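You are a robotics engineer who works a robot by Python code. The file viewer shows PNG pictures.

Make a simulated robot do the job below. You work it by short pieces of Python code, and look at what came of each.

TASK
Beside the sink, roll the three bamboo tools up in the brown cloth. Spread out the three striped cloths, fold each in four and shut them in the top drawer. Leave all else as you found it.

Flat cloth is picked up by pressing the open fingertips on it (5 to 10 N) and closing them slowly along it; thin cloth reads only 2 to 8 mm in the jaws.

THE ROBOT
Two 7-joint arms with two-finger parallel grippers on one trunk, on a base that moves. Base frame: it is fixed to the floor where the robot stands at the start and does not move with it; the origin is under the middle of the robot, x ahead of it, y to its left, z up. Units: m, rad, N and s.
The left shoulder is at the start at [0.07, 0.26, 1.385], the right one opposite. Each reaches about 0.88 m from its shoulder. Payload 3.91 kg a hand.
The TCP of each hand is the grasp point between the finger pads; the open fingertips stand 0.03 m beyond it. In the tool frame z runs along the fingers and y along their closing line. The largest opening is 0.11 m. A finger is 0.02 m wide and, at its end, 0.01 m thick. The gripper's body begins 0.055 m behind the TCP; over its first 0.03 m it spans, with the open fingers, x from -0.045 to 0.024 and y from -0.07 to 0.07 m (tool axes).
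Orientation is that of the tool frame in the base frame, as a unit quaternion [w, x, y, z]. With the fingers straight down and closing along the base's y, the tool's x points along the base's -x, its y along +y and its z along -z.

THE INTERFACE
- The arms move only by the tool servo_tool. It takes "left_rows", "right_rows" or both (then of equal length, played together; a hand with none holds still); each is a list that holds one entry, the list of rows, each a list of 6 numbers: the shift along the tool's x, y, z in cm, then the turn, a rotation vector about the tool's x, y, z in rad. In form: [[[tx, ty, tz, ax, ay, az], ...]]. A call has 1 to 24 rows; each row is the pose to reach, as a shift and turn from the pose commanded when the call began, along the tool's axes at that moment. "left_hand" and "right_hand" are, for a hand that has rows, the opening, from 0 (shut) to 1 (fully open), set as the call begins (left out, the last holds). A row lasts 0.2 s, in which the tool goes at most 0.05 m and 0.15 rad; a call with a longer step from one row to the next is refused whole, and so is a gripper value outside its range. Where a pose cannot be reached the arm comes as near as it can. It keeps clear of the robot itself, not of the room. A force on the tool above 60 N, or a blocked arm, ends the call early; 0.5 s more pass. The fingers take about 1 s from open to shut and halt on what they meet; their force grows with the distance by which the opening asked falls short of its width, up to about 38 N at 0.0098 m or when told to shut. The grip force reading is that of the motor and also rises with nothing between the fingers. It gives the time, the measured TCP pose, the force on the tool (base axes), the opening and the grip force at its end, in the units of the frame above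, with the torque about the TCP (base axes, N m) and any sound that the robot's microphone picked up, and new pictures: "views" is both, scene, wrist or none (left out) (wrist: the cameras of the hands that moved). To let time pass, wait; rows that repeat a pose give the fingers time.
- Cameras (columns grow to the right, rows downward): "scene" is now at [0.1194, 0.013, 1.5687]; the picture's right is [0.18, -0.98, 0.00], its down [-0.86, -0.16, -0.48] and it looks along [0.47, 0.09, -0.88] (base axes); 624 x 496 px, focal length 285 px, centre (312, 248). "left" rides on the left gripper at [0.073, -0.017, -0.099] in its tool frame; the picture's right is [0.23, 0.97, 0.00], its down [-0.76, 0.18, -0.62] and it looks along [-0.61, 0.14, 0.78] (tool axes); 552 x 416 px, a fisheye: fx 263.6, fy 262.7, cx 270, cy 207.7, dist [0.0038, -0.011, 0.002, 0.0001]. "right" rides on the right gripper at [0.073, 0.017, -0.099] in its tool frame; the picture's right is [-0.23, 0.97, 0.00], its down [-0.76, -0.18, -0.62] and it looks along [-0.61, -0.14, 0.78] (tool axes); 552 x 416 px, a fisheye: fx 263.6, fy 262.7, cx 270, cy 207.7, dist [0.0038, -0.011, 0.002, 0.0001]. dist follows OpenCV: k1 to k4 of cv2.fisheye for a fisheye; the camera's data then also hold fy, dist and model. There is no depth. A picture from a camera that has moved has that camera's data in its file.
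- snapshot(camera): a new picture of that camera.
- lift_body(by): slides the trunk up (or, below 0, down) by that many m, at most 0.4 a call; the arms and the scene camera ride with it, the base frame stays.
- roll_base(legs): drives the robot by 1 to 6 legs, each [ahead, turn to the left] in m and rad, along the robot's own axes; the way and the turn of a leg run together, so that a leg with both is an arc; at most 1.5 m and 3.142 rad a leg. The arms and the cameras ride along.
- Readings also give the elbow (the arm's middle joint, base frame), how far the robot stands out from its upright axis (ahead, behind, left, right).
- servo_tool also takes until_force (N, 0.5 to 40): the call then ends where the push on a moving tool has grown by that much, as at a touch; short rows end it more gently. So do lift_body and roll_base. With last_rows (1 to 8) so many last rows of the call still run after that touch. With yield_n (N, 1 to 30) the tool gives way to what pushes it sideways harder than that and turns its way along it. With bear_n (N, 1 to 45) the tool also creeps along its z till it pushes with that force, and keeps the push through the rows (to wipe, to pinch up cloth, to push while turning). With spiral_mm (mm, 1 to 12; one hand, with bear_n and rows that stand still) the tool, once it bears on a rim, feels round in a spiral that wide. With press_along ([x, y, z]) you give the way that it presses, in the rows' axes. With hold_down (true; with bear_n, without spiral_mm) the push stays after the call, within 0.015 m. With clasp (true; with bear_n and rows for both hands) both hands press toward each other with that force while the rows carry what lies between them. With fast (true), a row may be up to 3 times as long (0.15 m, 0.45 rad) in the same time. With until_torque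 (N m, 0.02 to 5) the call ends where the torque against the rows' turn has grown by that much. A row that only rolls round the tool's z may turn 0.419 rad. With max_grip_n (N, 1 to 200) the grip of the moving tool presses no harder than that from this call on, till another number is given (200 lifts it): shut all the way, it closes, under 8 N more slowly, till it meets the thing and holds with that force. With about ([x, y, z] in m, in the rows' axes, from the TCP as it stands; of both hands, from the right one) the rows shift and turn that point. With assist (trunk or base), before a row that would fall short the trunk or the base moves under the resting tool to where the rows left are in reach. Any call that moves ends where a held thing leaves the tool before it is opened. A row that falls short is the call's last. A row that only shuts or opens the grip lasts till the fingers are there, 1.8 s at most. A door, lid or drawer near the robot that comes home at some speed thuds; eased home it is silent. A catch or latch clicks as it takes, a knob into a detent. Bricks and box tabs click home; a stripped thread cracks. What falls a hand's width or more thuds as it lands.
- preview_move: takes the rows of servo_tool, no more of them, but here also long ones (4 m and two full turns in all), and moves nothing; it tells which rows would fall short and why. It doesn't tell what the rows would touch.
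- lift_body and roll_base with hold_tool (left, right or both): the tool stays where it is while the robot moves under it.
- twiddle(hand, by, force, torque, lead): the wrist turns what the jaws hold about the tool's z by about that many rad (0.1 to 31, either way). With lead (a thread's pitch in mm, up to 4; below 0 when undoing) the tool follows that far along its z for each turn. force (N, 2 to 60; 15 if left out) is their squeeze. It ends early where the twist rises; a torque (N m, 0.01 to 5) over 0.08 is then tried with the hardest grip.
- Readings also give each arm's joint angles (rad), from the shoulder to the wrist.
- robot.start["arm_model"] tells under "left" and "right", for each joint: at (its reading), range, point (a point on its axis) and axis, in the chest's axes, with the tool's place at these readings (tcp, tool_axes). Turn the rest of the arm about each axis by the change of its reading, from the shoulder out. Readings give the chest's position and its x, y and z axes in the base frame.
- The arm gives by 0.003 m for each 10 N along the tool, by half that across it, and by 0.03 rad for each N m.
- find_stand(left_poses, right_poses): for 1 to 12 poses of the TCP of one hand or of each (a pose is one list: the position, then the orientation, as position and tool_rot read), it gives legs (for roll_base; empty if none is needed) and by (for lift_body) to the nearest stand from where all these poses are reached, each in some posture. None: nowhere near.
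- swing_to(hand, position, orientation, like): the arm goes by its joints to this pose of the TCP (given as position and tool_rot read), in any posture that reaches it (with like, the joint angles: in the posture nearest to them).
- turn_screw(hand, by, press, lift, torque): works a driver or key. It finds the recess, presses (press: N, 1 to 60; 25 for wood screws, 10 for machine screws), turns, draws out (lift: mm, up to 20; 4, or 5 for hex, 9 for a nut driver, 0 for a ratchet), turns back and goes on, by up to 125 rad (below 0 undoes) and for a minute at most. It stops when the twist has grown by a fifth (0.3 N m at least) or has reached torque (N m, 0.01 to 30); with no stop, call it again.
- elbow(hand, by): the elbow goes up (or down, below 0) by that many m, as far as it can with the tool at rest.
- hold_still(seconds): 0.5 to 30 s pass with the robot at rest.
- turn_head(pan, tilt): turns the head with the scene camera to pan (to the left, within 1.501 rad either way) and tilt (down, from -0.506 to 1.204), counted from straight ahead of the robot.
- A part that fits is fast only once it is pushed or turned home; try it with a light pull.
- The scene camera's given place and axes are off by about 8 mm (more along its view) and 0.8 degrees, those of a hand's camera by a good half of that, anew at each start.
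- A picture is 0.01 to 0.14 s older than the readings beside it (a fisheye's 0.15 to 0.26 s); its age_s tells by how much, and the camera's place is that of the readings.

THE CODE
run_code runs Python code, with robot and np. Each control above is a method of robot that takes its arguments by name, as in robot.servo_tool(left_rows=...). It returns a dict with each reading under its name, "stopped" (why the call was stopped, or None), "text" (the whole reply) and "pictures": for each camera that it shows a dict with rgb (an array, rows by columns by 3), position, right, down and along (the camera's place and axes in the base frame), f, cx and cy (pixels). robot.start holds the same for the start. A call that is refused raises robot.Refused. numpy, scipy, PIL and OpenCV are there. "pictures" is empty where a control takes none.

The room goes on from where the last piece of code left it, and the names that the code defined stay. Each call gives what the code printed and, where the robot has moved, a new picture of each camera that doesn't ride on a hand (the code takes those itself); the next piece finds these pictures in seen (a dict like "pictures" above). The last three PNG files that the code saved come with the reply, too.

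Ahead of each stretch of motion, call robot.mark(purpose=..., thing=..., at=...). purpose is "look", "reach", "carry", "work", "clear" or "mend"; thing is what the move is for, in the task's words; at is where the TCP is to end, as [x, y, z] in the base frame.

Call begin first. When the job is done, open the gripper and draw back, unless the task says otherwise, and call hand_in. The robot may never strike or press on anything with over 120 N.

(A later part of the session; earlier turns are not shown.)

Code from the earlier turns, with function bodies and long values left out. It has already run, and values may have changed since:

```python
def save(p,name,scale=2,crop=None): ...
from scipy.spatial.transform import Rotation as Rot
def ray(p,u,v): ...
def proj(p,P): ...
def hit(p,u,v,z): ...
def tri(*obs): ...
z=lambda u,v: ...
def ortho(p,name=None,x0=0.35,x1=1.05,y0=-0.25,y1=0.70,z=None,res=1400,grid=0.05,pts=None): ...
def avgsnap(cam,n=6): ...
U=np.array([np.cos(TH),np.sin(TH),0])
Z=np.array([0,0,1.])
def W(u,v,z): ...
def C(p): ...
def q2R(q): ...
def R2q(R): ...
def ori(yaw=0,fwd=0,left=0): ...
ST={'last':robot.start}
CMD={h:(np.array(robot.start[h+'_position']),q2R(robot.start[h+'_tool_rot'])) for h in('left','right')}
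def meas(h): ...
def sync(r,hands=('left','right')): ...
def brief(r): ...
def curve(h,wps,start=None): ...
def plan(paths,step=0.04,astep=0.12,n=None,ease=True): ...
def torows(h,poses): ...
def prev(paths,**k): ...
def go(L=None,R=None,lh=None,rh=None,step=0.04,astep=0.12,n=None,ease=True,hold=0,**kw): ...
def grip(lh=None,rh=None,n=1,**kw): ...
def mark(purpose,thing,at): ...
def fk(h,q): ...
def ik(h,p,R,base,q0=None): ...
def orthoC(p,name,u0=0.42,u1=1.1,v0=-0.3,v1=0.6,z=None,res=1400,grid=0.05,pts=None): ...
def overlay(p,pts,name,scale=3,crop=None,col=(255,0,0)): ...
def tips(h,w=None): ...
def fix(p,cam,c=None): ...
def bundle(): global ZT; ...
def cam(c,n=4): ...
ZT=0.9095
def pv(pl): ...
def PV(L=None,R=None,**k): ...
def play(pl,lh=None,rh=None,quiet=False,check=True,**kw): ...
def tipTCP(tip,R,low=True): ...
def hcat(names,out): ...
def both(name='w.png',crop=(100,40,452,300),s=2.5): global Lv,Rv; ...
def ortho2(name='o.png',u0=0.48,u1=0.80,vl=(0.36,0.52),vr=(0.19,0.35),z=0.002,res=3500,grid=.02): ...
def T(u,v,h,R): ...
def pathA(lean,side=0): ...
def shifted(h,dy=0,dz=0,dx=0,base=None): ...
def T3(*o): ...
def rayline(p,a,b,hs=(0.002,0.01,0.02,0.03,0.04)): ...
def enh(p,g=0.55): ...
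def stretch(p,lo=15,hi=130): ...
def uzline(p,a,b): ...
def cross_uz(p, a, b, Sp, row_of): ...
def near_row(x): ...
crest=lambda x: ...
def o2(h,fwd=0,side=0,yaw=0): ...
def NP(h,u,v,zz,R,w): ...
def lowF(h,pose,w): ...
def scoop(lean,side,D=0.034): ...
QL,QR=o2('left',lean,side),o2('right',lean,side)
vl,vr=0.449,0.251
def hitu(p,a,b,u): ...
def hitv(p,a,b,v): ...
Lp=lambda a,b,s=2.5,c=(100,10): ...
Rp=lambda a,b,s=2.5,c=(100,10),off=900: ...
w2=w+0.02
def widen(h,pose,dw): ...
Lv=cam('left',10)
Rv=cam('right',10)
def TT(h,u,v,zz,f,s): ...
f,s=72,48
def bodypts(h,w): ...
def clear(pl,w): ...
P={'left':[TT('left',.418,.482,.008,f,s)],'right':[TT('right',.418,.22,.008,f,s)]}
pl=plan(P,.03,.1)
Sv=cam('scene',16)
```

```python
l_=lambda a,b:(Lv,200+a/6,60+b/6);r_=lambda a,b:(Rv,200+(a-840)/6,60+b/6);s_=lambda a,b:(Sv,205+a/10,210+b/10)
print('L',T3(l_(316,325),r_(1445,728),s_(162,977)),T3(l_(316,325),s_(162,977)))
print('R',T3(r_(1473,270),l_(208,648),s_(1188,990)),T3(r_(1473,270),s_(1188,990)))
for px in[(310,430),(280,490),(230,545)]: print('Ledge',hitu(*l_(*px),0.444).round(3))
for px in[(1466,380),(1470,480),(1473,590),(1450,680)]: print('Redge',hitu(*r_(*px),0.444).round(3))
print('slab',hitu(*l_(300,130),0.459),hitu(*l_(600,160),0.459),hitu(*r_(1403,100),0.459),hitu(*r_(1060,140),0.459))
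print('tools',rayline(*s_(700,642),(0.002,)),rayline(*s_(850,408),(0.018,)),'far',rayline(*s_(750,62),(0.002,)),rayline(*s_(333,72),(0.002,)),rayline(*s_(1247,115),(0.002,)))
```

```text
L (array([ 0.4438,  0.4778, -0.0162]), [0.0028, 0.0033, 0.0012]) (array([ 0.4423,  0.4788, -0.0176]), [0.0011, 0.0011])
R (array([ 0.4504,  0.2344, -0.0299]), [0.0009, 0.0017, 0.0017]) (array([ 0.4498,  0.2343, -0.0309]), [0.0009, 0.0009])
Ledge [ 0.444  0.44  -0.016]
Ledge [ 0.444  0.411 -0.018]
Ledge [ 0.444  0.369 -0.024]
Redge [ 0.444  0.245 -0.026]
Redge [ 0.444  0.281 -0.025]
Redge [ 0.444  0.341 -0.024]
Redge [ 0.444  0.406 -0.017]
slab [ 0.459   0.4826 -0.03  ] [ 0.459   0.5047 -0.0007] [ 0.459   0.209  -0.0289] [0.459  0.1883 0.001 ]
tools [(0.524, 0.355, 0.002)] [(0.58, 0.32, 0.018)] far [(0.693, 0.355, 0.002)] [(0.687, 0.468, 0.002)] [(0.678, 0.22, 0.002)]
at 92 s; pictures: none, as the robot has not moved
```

```python
f,s=84,46;wq=0.05
QL,QR=o2('left',f,s),o2('right',f,s)
def NC(h,u,v,zz,R,w):
    """pose with the lower pad's foremost corner at (u,v,zz)"""
    y=R.apply([0,1,0]);y=y*np.sign(y[2]);x=R.apply([1,0,0]);x=x*np.sign(x@U)
    return (W(u,v,ZT+zz)+y*w/2-R.apply([0,0,0.03])-x*0.01,R)
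vl,vr=0.452,0.256
L=[NC('left',*p,QL,wq) for p in[(.432,vl+.02,-.026),(.456,vl,-.026),(.456,vl,-.017),(.452,vl,-.008),(.450,vl,-.002),(.456,vl,0)]]
R=[NC('right',*p,QR,wq) for p in[(.432,vr-.02,-.037),(.457,vr,-.037),(.457,vr,-.027),(.447,vr,-.016),(.441,vr,-.003),(.456,vr,0)]]
pl=plan({'left':L,'right':R},.008,.07);print(clear(pl,wq),len(pl['left']))
mark('reach','hem of the brown cloth',R[-1][0])
r=play(pl,lh=wq,rh=wq)
both(crop=(170,60,370,230),s=4.4)
```

```text
{'left': (0.002, 0.0159), 'right': (0.001, 0.0137)} 17
t=96.3 stop=None
  l uvz=[0.4307 0.4669 0.9347] F=[-0.8 -0.1  0.2] w=0.0509 g=0.0 q=[ 0.11  0.97 -1.62  1.88  0.83  0.35 -0.98]
  r uvz=[0.4309 0.2412 0.9346] F=[0.1 0.3 0. ] w=0.0505 g=0.1 q=[ 0.18  0.52 -1.78  1.87  0.96  0.   -1.26]
  left joints allow a turn about the tool's z of: [2.094, -4.014]
  right joints allow a turn about the tool's z of: [4.363, -1.745]
at 96 s; pictures: scene, w.png
```

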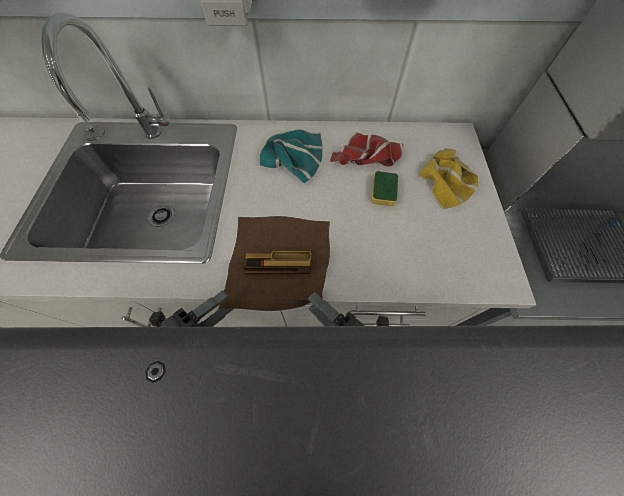

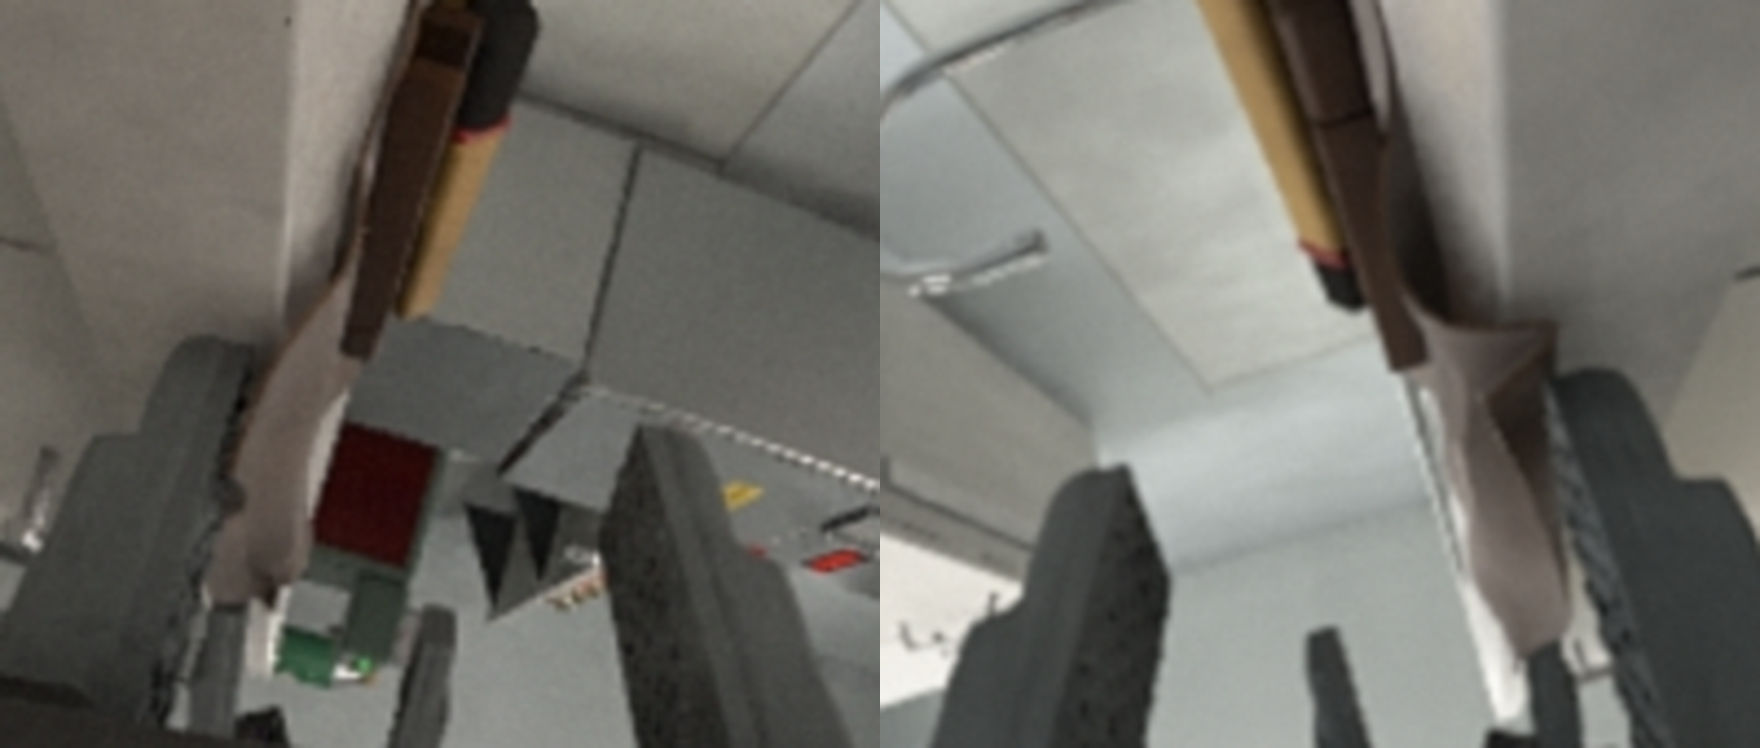

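```python
Sv=cam('scene',24)
def padpts(h):
    p,R=meas(h);w=ST['last'][h+'_grip_width'];y=-np.sign(R.apply([0,1,0])[2])
    return [p+R.apply([x,y*w/2,zz]) for x in(.01,-.01) for zz in(.03,.02,.01,0)]
overlay(stretch(Sv,15,160),padpts('left')+padpts('right'),'s.png',12,(205,275,345,328))
save(stretch(cam('right',10),10,170),'r.png',10,(270,105,350,215))
```

```text
at 96 s; pictures: s.png, r.png
```

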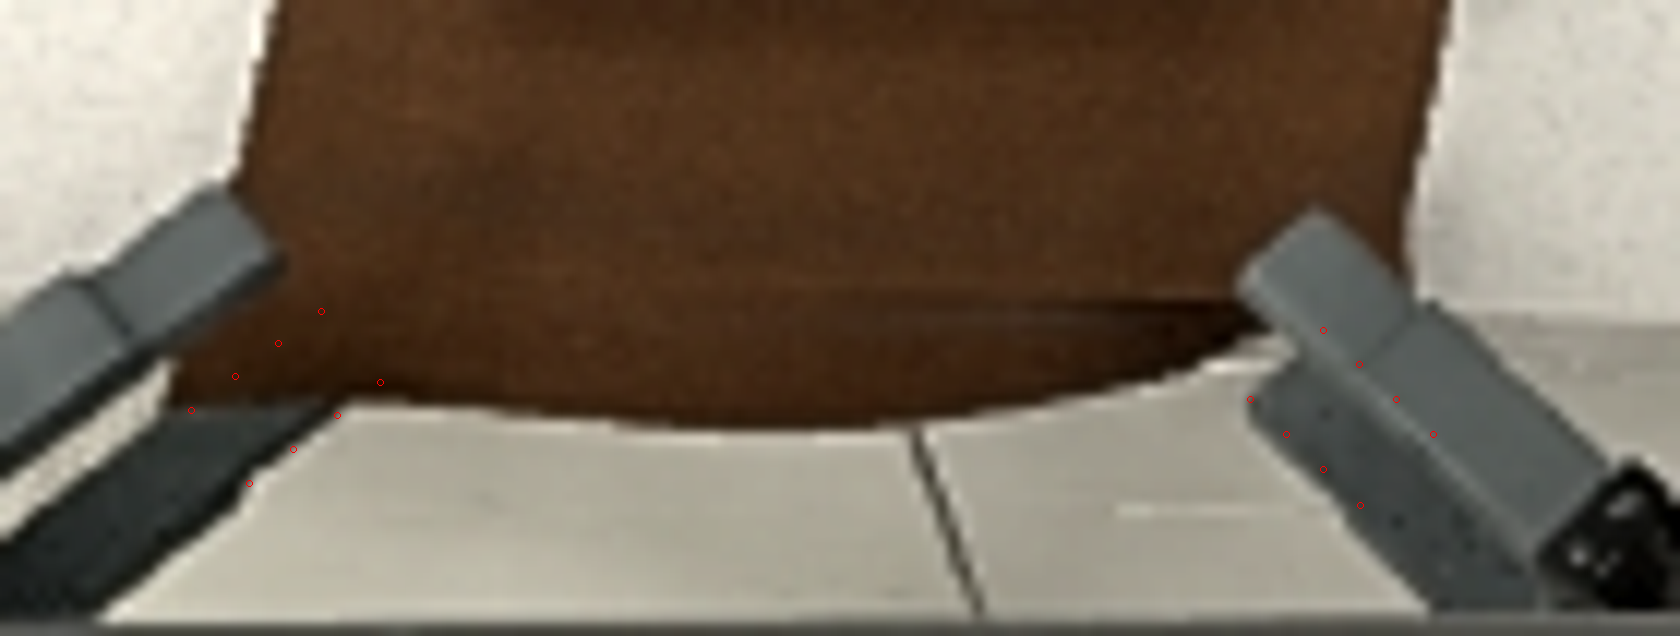

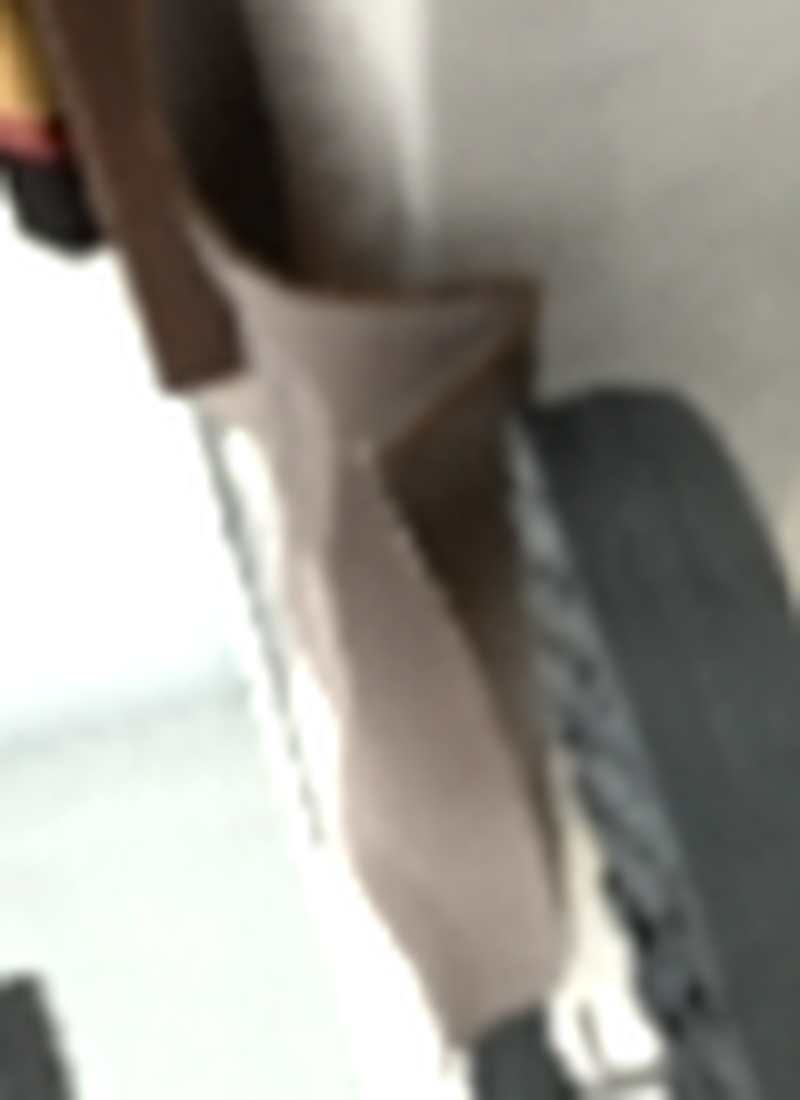

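```python
a0=NC('left',.456,vl,0,QL,wq)[0];a1=NC('left',.456,vl,0.001,QL,0.002)[0]
Lr=[(a0+(a1-a0)*k,QL) for k in(.3,.7,1,1,1,1,1)]
Rr=[NC('right',*p,QR,wq) for p in[(.449,vr,-.004),(.440,vr,-.010),(.434,vr+.003,-.022),(.436,vr+.008,-.034),(.446,vr+.014,-.038),(.456,vr+.017,-.037),(.457,vr+.017,-.036)]]
pl={'left':Lr,'right':Rr};print(clear({'right':Rr},wq))
mark('mend','hem of the brown cloth',Rr[-1][0])
r=play(pl,lh=0,max_grip_n=25)
def look2(cr=(170,60,370,230),s=4.4):
    global Sv
    both(crop=cr,s=s);Sv=cam('scene',16)
    overlay(stretch(Sv,15,160),padpts('left')+padpts('right'),'s.png',12,(205,275,345,328))
look2()
```

```text
{'right': (0.001, 0.0137)}
t=98.1 stop=None
  l uvz=[0.4285 0.4664 0.9129] F=[-1.2 -0.2  3. ] w=0.0019 g=24.0 q=[ 0.09  0.92 -1.61  1.79  0.84  0.4  -0.95]
  r uvz=[0.4324 0.258  0.8984] F=[ 0.2  0.5 -0.1] w=0.0505 g=0.1 q=[ 0.15  0.44 -1.75  1.7   0.93  0.06 -1.19]
  left joints allow a turn about the tool's z of: [2.094, -4.014]
  right joints allow a turn about the tool's z of: [4.538, -1.92]
at 98 s; pictures: scene, w.png, s.png
```

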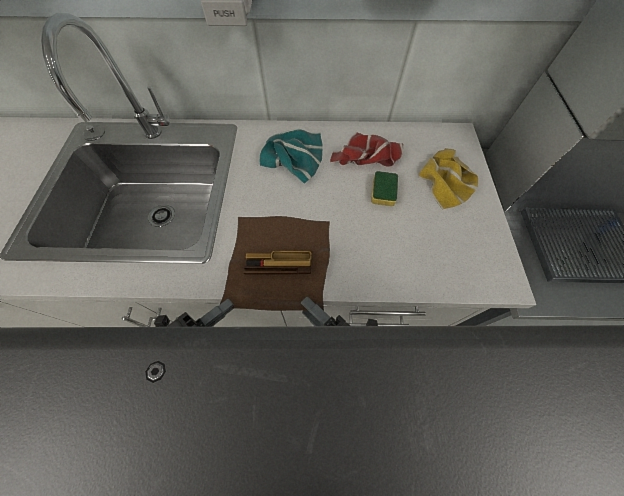

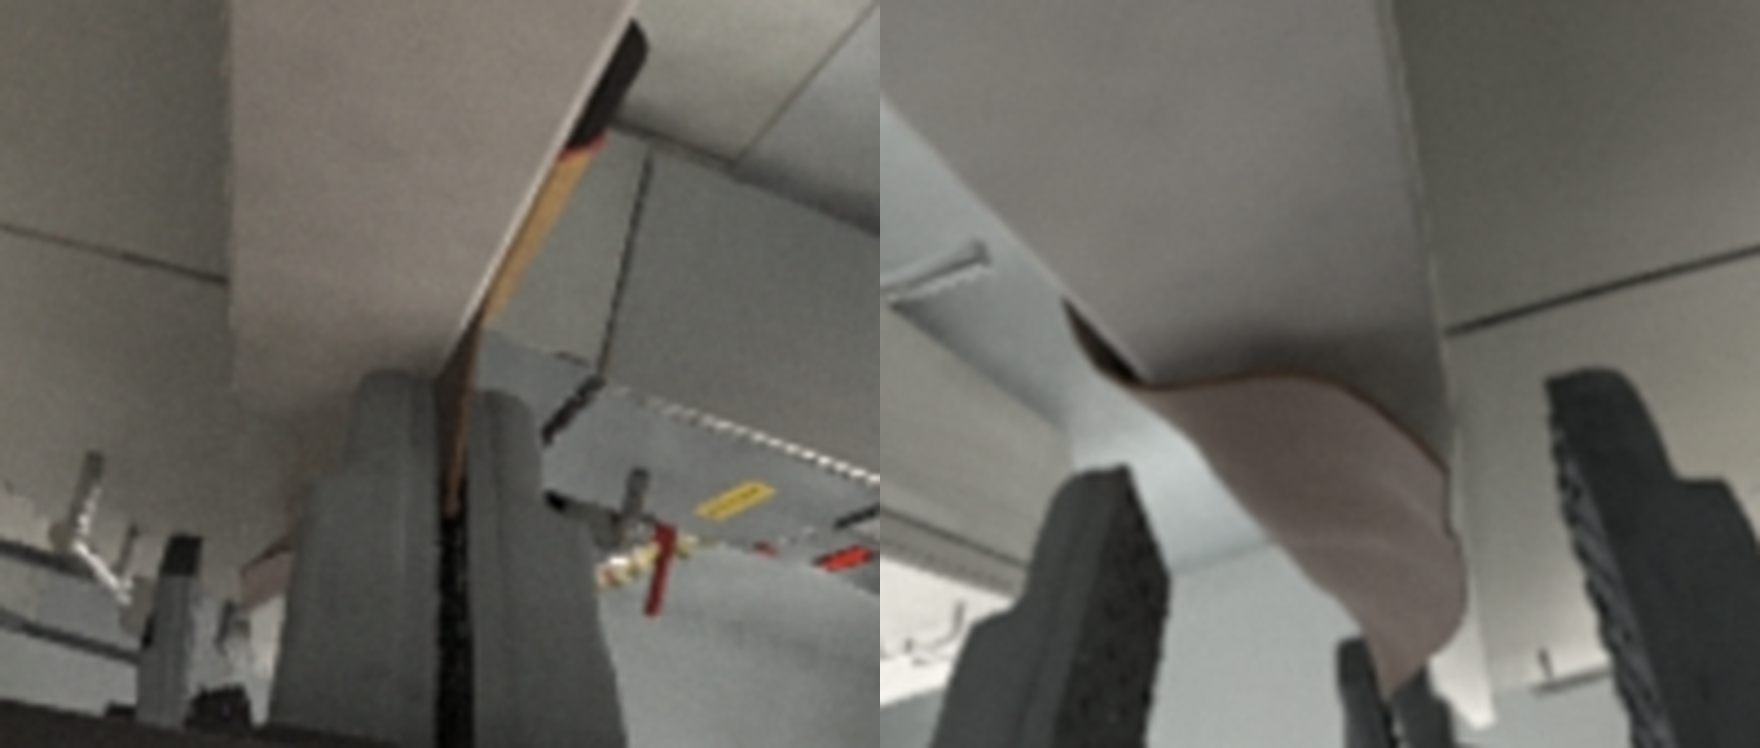

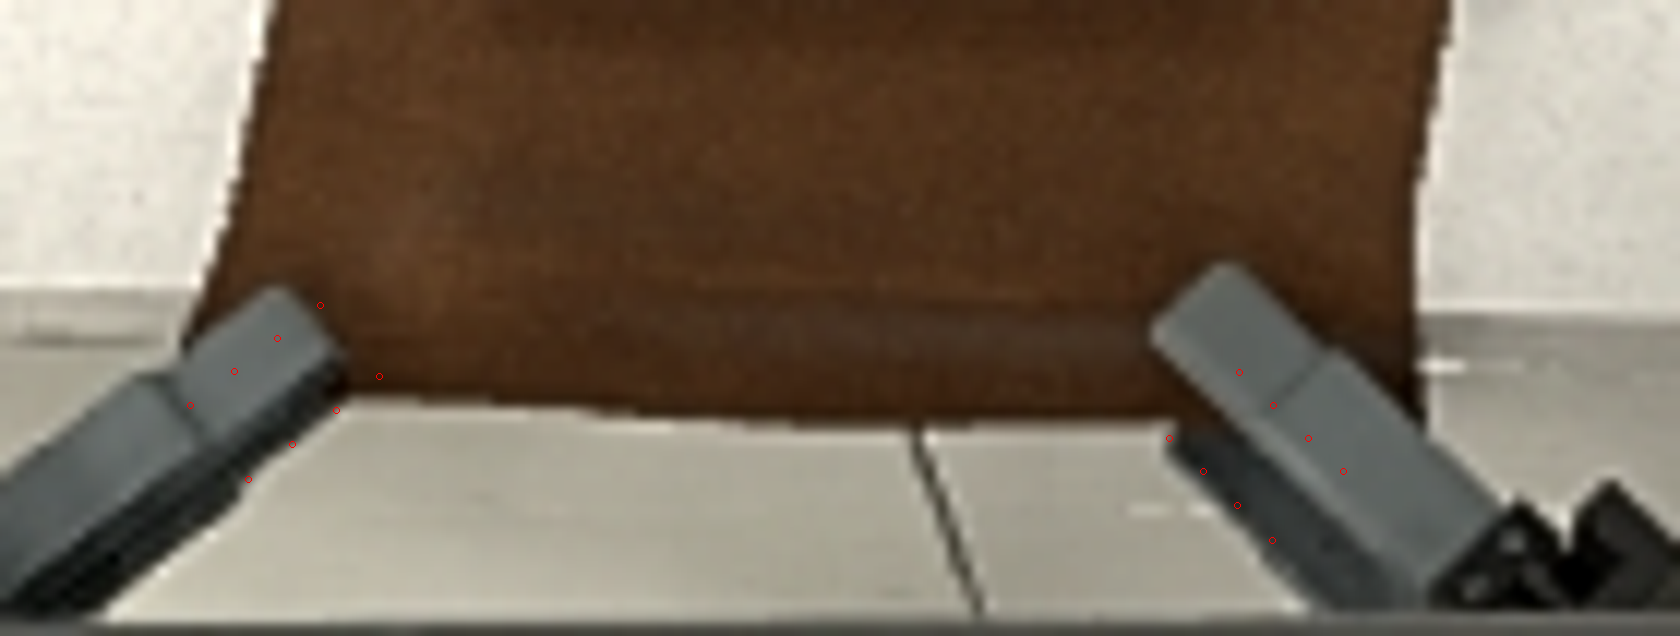

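```python
vr=vr+0.017
Rr=[NC('right',*p,QR,wq) for p in[(.457,vr,-.028),(.457,vr,-.020),(.456,vr,-.013),(.454,vr,-.006),(.453,vr,-.001)]]
r=play({'right':Rr})
look2()
```

```text
t=99.8 stop=None
  l uvz=[0.4284 0.4663 0.9128] F=[-0.9 -0.2  2.7] w=0.0019 g=23.6 q=[ 0.09  0.92 -1.61  1.79  0.84  0.4  -0.95]
  r uvz=[0.4281 0.2576 0.9337] F=[ 0.4  0.5 -0.2] w=0.0505 g=0.1 q=[ 0.17  0.48 -1.77  1.85  0.95 -0.01 -1.28]
  right joints allow a turn about the tool's z of: [4.538, -1.745]
at 100 s; pictures: scene, w.png, s.png
```

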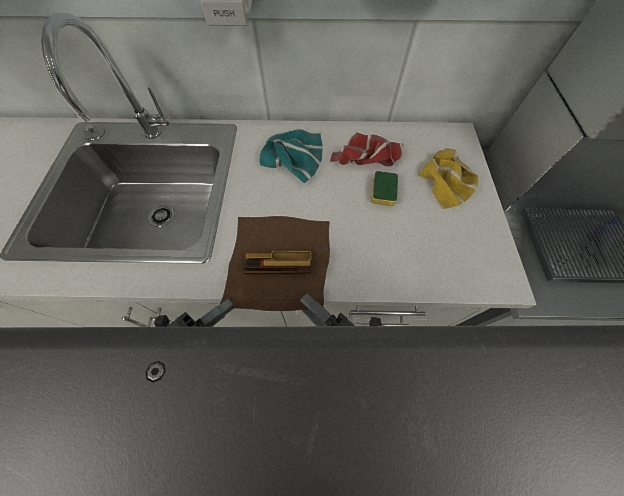

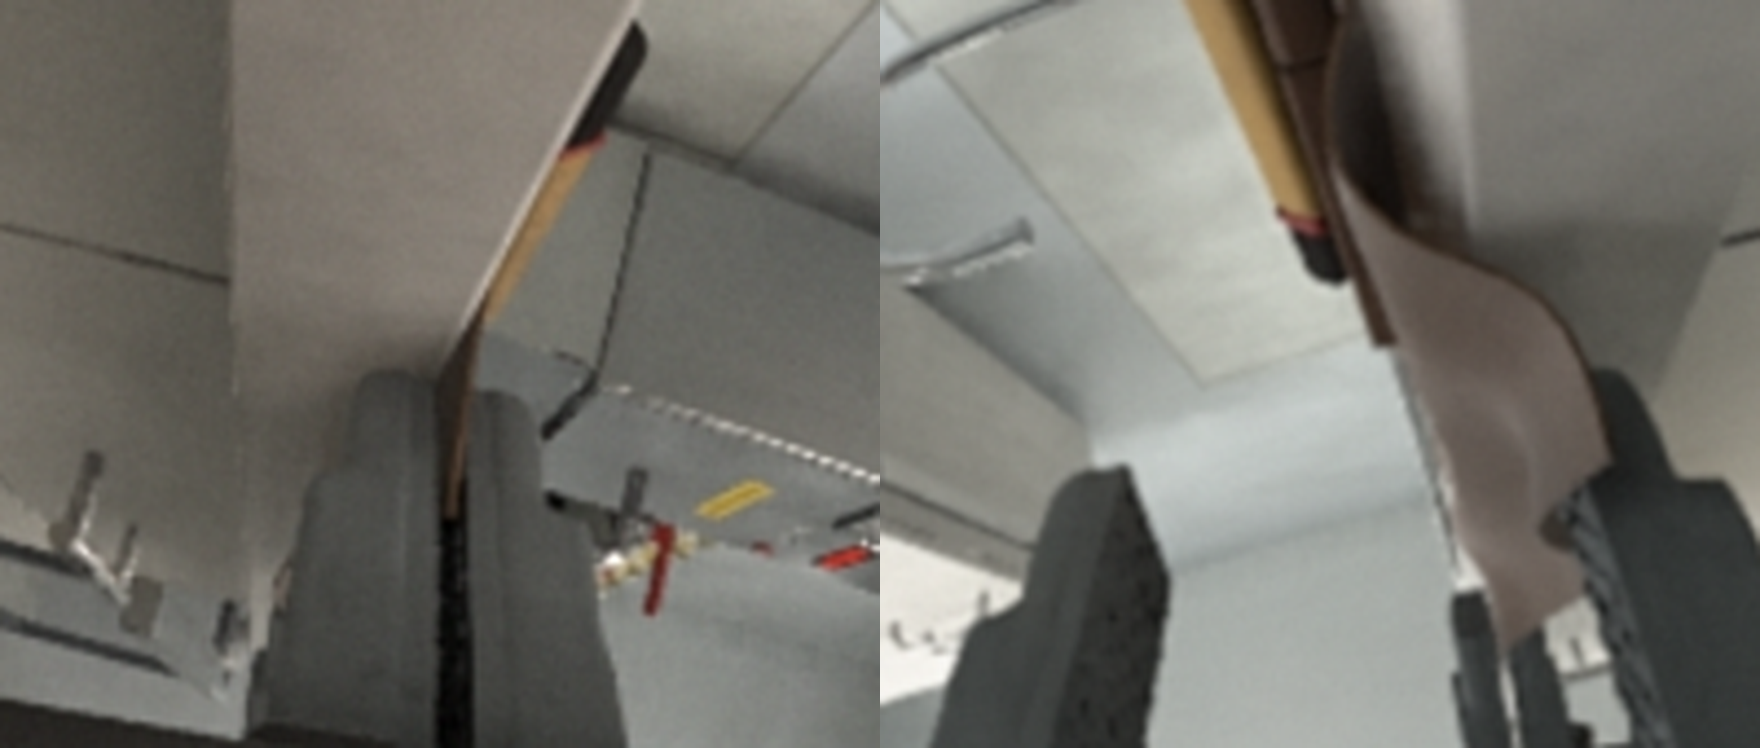

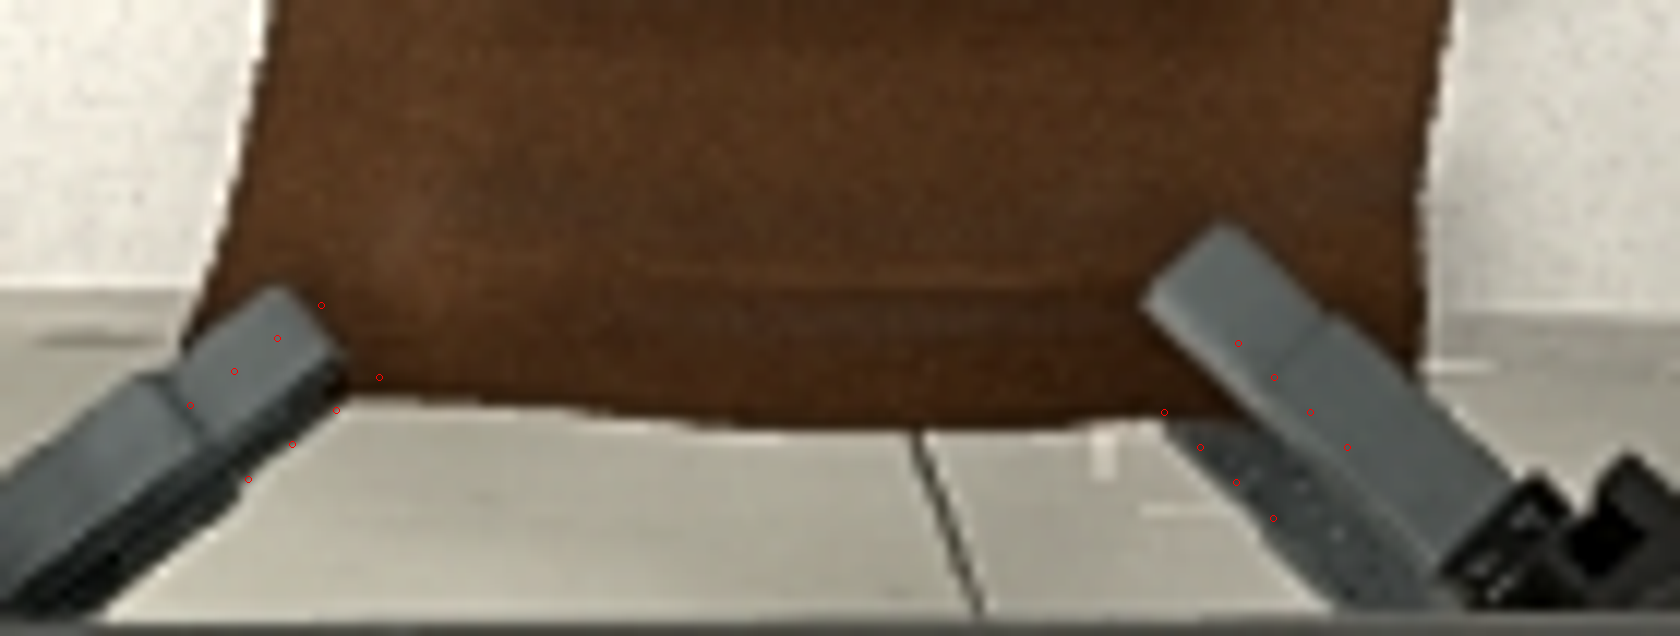

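```python
a0=CMD['right'][0];a1=NC('right',.453,vr,0.002,QR,0.002)[0]
mark('work','hem of the brown cloth',a1)
r=play({'right':[(a0+(a1-a0)*k,QR) for k in(.3,.7,1,1,1)]},rh=0,max_grip_n=25)
def tipC(h): p,R=CMD[h];return C(p+R.apply([0,0,.03]))-[0,0,ZT]
vl,vr=tipC('left')[1],tipC('right')[1];print(tipC('left'),tipC('right'))
arc=[(.452,.020,76,46),(.466,.046,58,46),(.500,.068,30,45),(.545,.066,2,43),(.577,.044,-18,41),(.590,.025,-28,40)]
P={h:[TT(h,u,v,zz,f_,s_) for u,zz,f_,s_ in arc] for h,v in(('left',vl),('right',vr))}
pl=plan(P,.016,.1);print(len(pl['left']),clear(pl,0.002),pv(pl)['text'])
```

```text
t=101.3 stop=None
  l uvz=[0.4284 0.4663 0.9128] F=[-0.9 -0.2  2.8] w=0.0019 g=23.0 q=[ 0.09  0.92 -1.61  1.79  0.84  0.4  -0.95]
  r uvz=[0.4254 0.2577 0.9123] F=[ 0.2  0.3 -0.1] w=0.0141 g=0.6 q=[ 0.15  0.46 -1.76  1.75  0.95  0.05 -1.22]
  right joints allow a turn about the tool's z of: [4.538, -1.92]
[0.449  0.4451 0.0027] [0.446  0.2799 0.0037]
21 {'left': (0.0033, 0.0223), 'right': (0.0051, 0.023)} every row is in reach
at 102 s; pictures: scene
```

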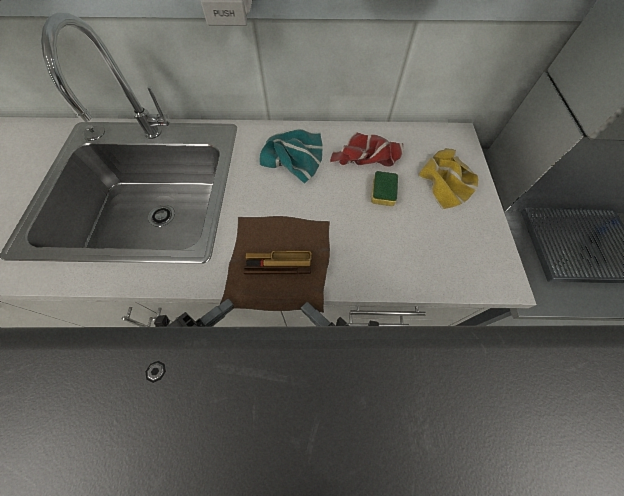

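```python
both(crop=(170,60,370,230),s=4.4)
```

```text
at 102 s; pictures: w.png
```

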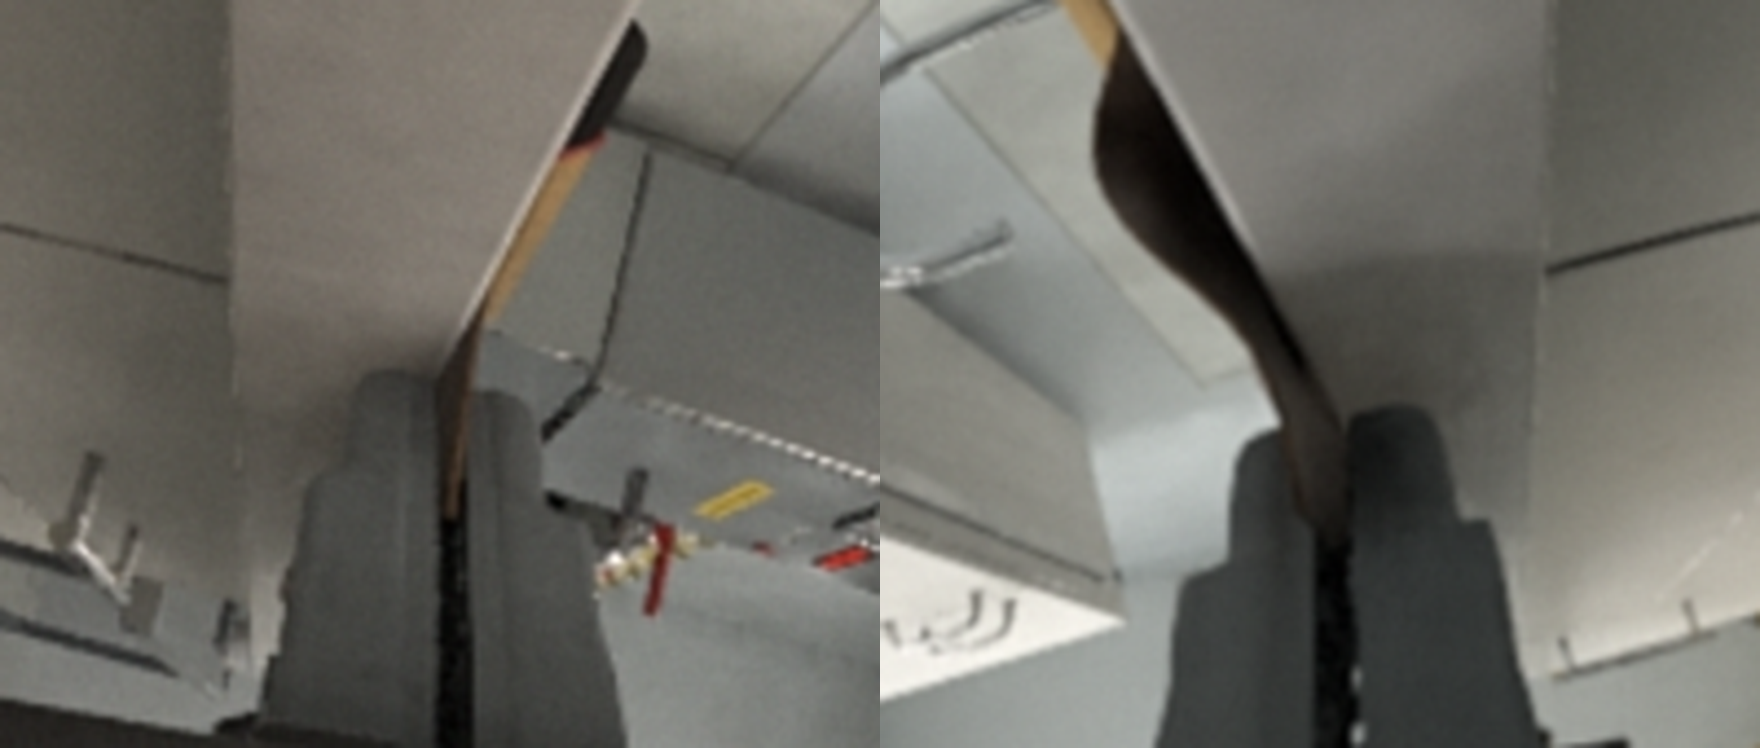

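```python
mark('work','roll the brown cloth over the bamboo tools',P['right'][-1][0])
r=play(pl)
both(crop=(110,20,450,300),s=2.6)
Sv=cam('scene',16);save(stretch(Sv,15,130),'s.png',10,(205,200,345,300))
```

```text
t=106.8 stop=None
  l uvz=[0.6001 0.4651 0.9529] F=[ 0.1 -0.1  0.6] w=0.0019 g=24.0 q=[ 1.16  0.67 -1.66  1.39 -1.04  0.56  0.86]
  r uvz=[0.6013 0.2603 0.9531] F=[0.  0.1 2.4] w=0.0019 g=23.0 q=[ 1.21  0.32 -1.81  1.42 -0.71  0.41  1.31]
  left joints allow a turn about the tool's z of: [4.363, -2.269]
  right joints allow a turn about the tool's z of: [1.92, -4.712]
at 107 s; pictures: scene, w.png, s.png
```

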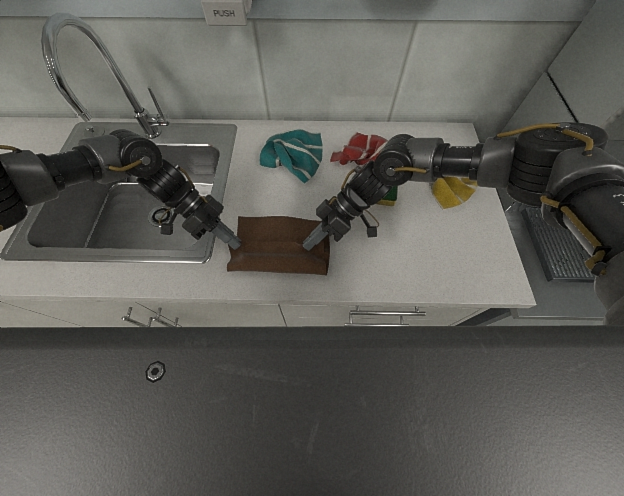

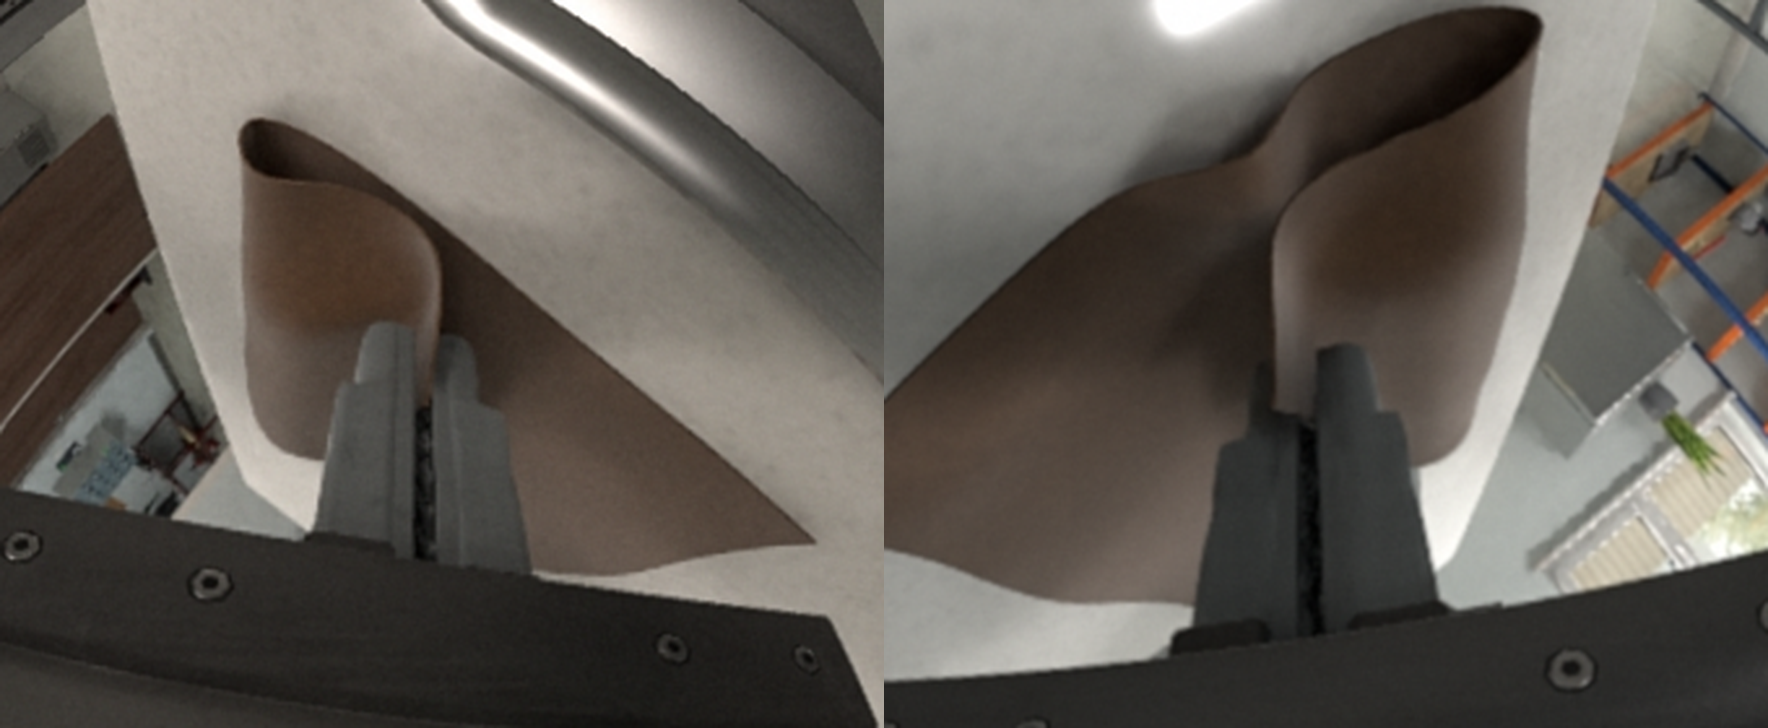

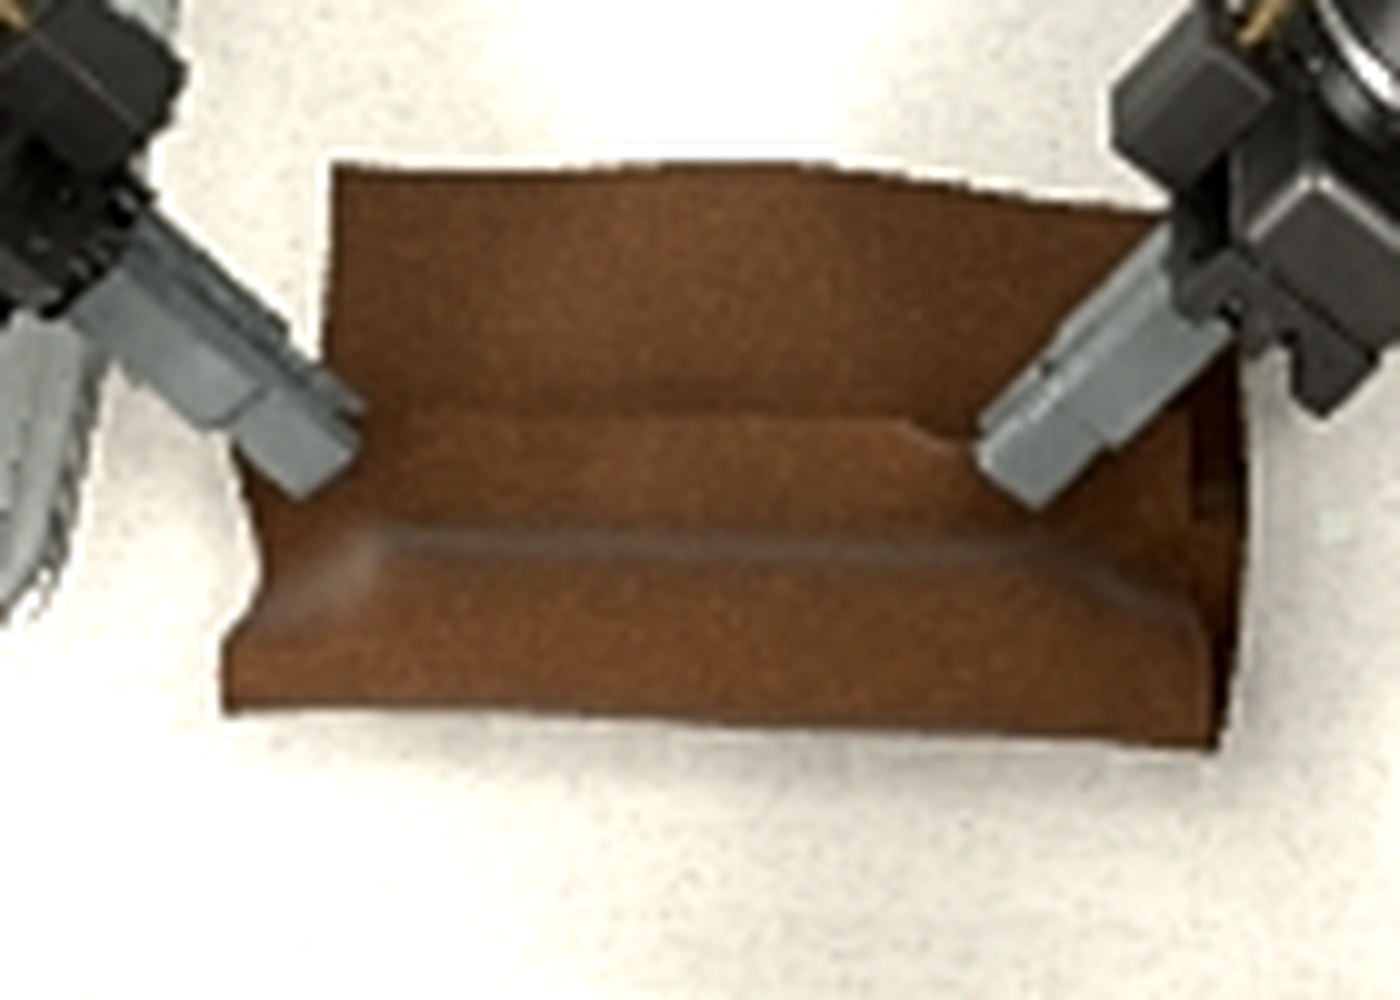

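```python
def back(h,d,up=0):
    p,R=CMD[h];return (p-R.apply([0,0,d])+Z*up,R)
mark('clear','brown cloth',back('right',.03,.01)[0])
pl={h:[back(h,0,.003),back(h,0.002,.005),back(h,.012,.006),back(h,.028,.008)] for h in('left','right')}
r=play(pl,lh=0.022,rh=0.022,quiet=True)
both(crop=(110,20,450,300),s=2.6)
Sv=cam('scene',16);orthoC(stretch(Sv,15,130),'o.png',u0=0.48,u1=0.74,v0=0.18,v1=0.52,res=3500,z=ZT+.002,grid=.02)
for sep in(0.17,0.16,0.15):
    PV([T(.66,.46,.06,ori(-130)),T(.682,.345+sep/2+.02,.02,ori(-180)),T(.682,.345+sep/2,.002,ori(-180))],[T(.66,.24,.06,ori(130)),T(.676,.345-sep/2-.02,.02,ori(180)),T(.676,.345-sep/2,.002,ori(180))])
```

```text
every row is in reach
every row is in reach
every row is in reach
at 108 s; pictures: scene, w.png, o.png
```

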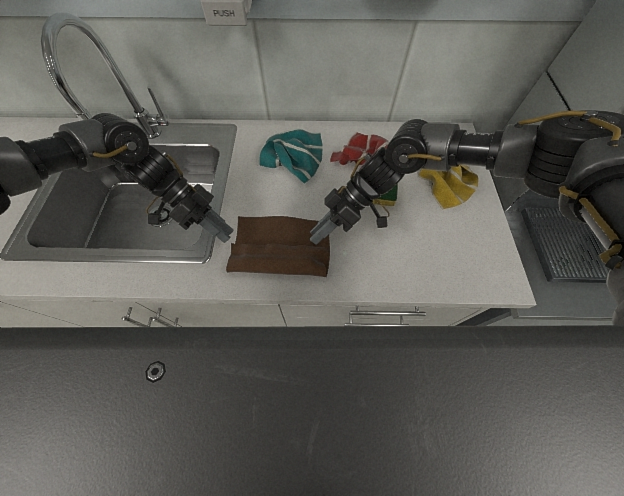

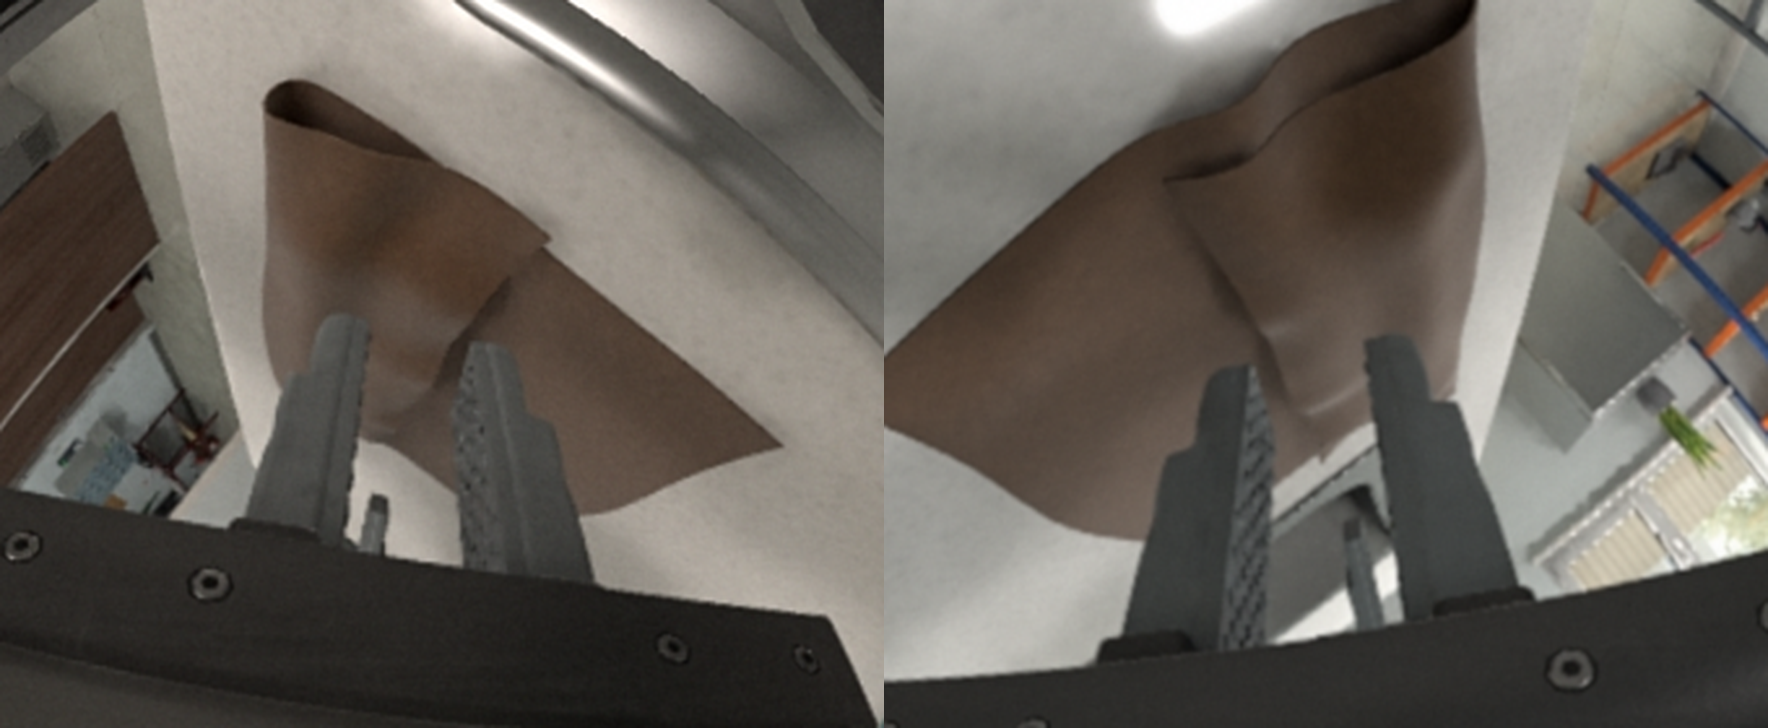

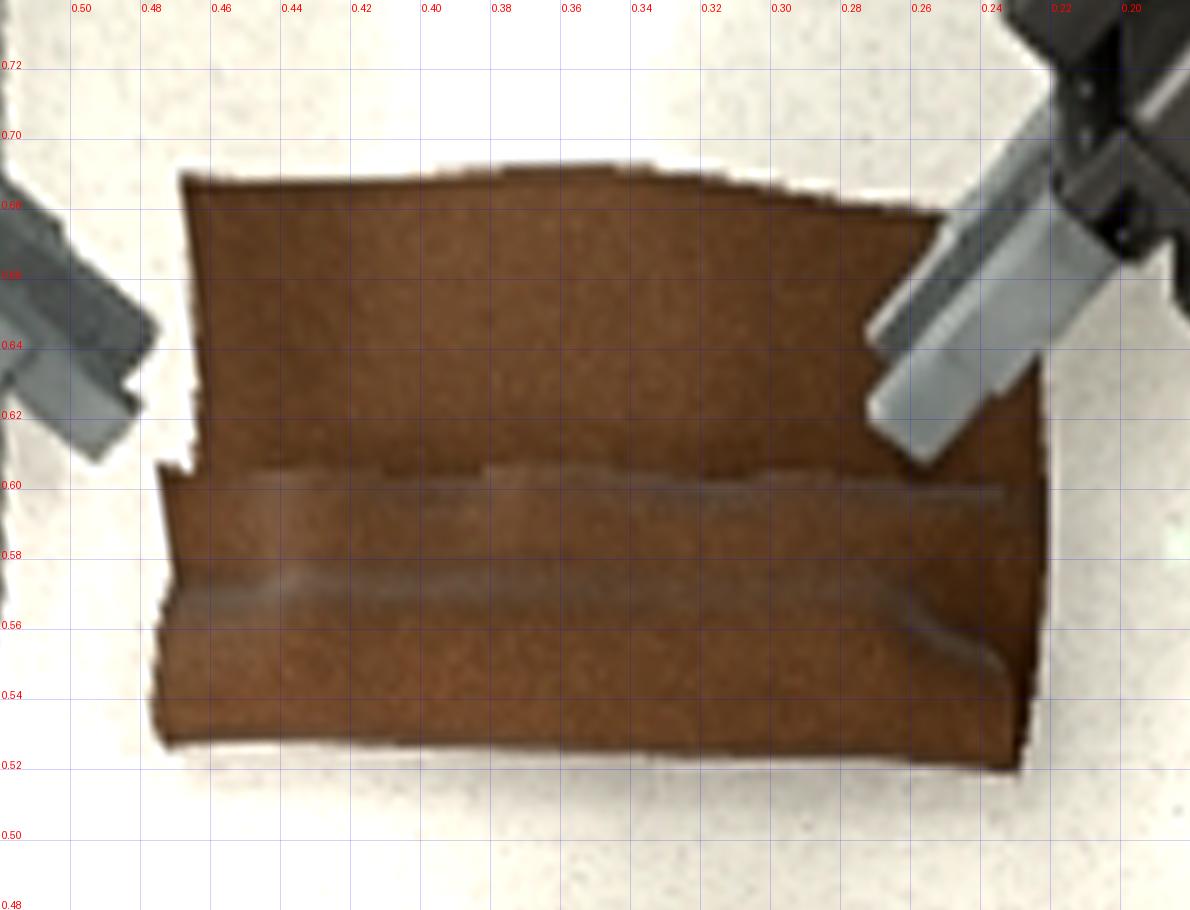

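```python
Q=ori(90);g=T(.562,.335,.0045,Q)
mark('work','roll of brown cloth',g[0])
r=go(L=[T(.63,.49,.07,Rot.from_rotvec(Z*np.radians(-25))*o2('left',-15,25)),T(.67,.51,.06,ori(-160)),T(.68,.51,.05,ori(-175))],R=[T(.585,.285,.065,o2('right',-12,20)),T(.562,.333,.04,Q),T(.562,.335,.014,Q)],rh=0.095,lh=0.046,step=.025,quiet=True)
r=go(R=[g],step=.006,ease=False)
both(crop=(60,20,500,330),s=2)
```

```text
t=112.9 stop=None
  l uvz=[0.6798 0.5109 0.9869] F=[0.4 0.  0.2] w=0.0460 g=0.0 q=[ 1.6   0.47 -2.14  1.6  -1.02  0.02 -0.38]
  r uvz=[0.5626 0.3342 0.9411] F=[0.2 0.3 0.1] w=0.0950 g=0.0 q=[ 1.41 -0.25 -2.04  1.42 -1.12 -0.09  1.71]
  right joints allow a turn about the tool's z of: [1.396, -4.887]
at 113 s; pictures: scene, w.png
```

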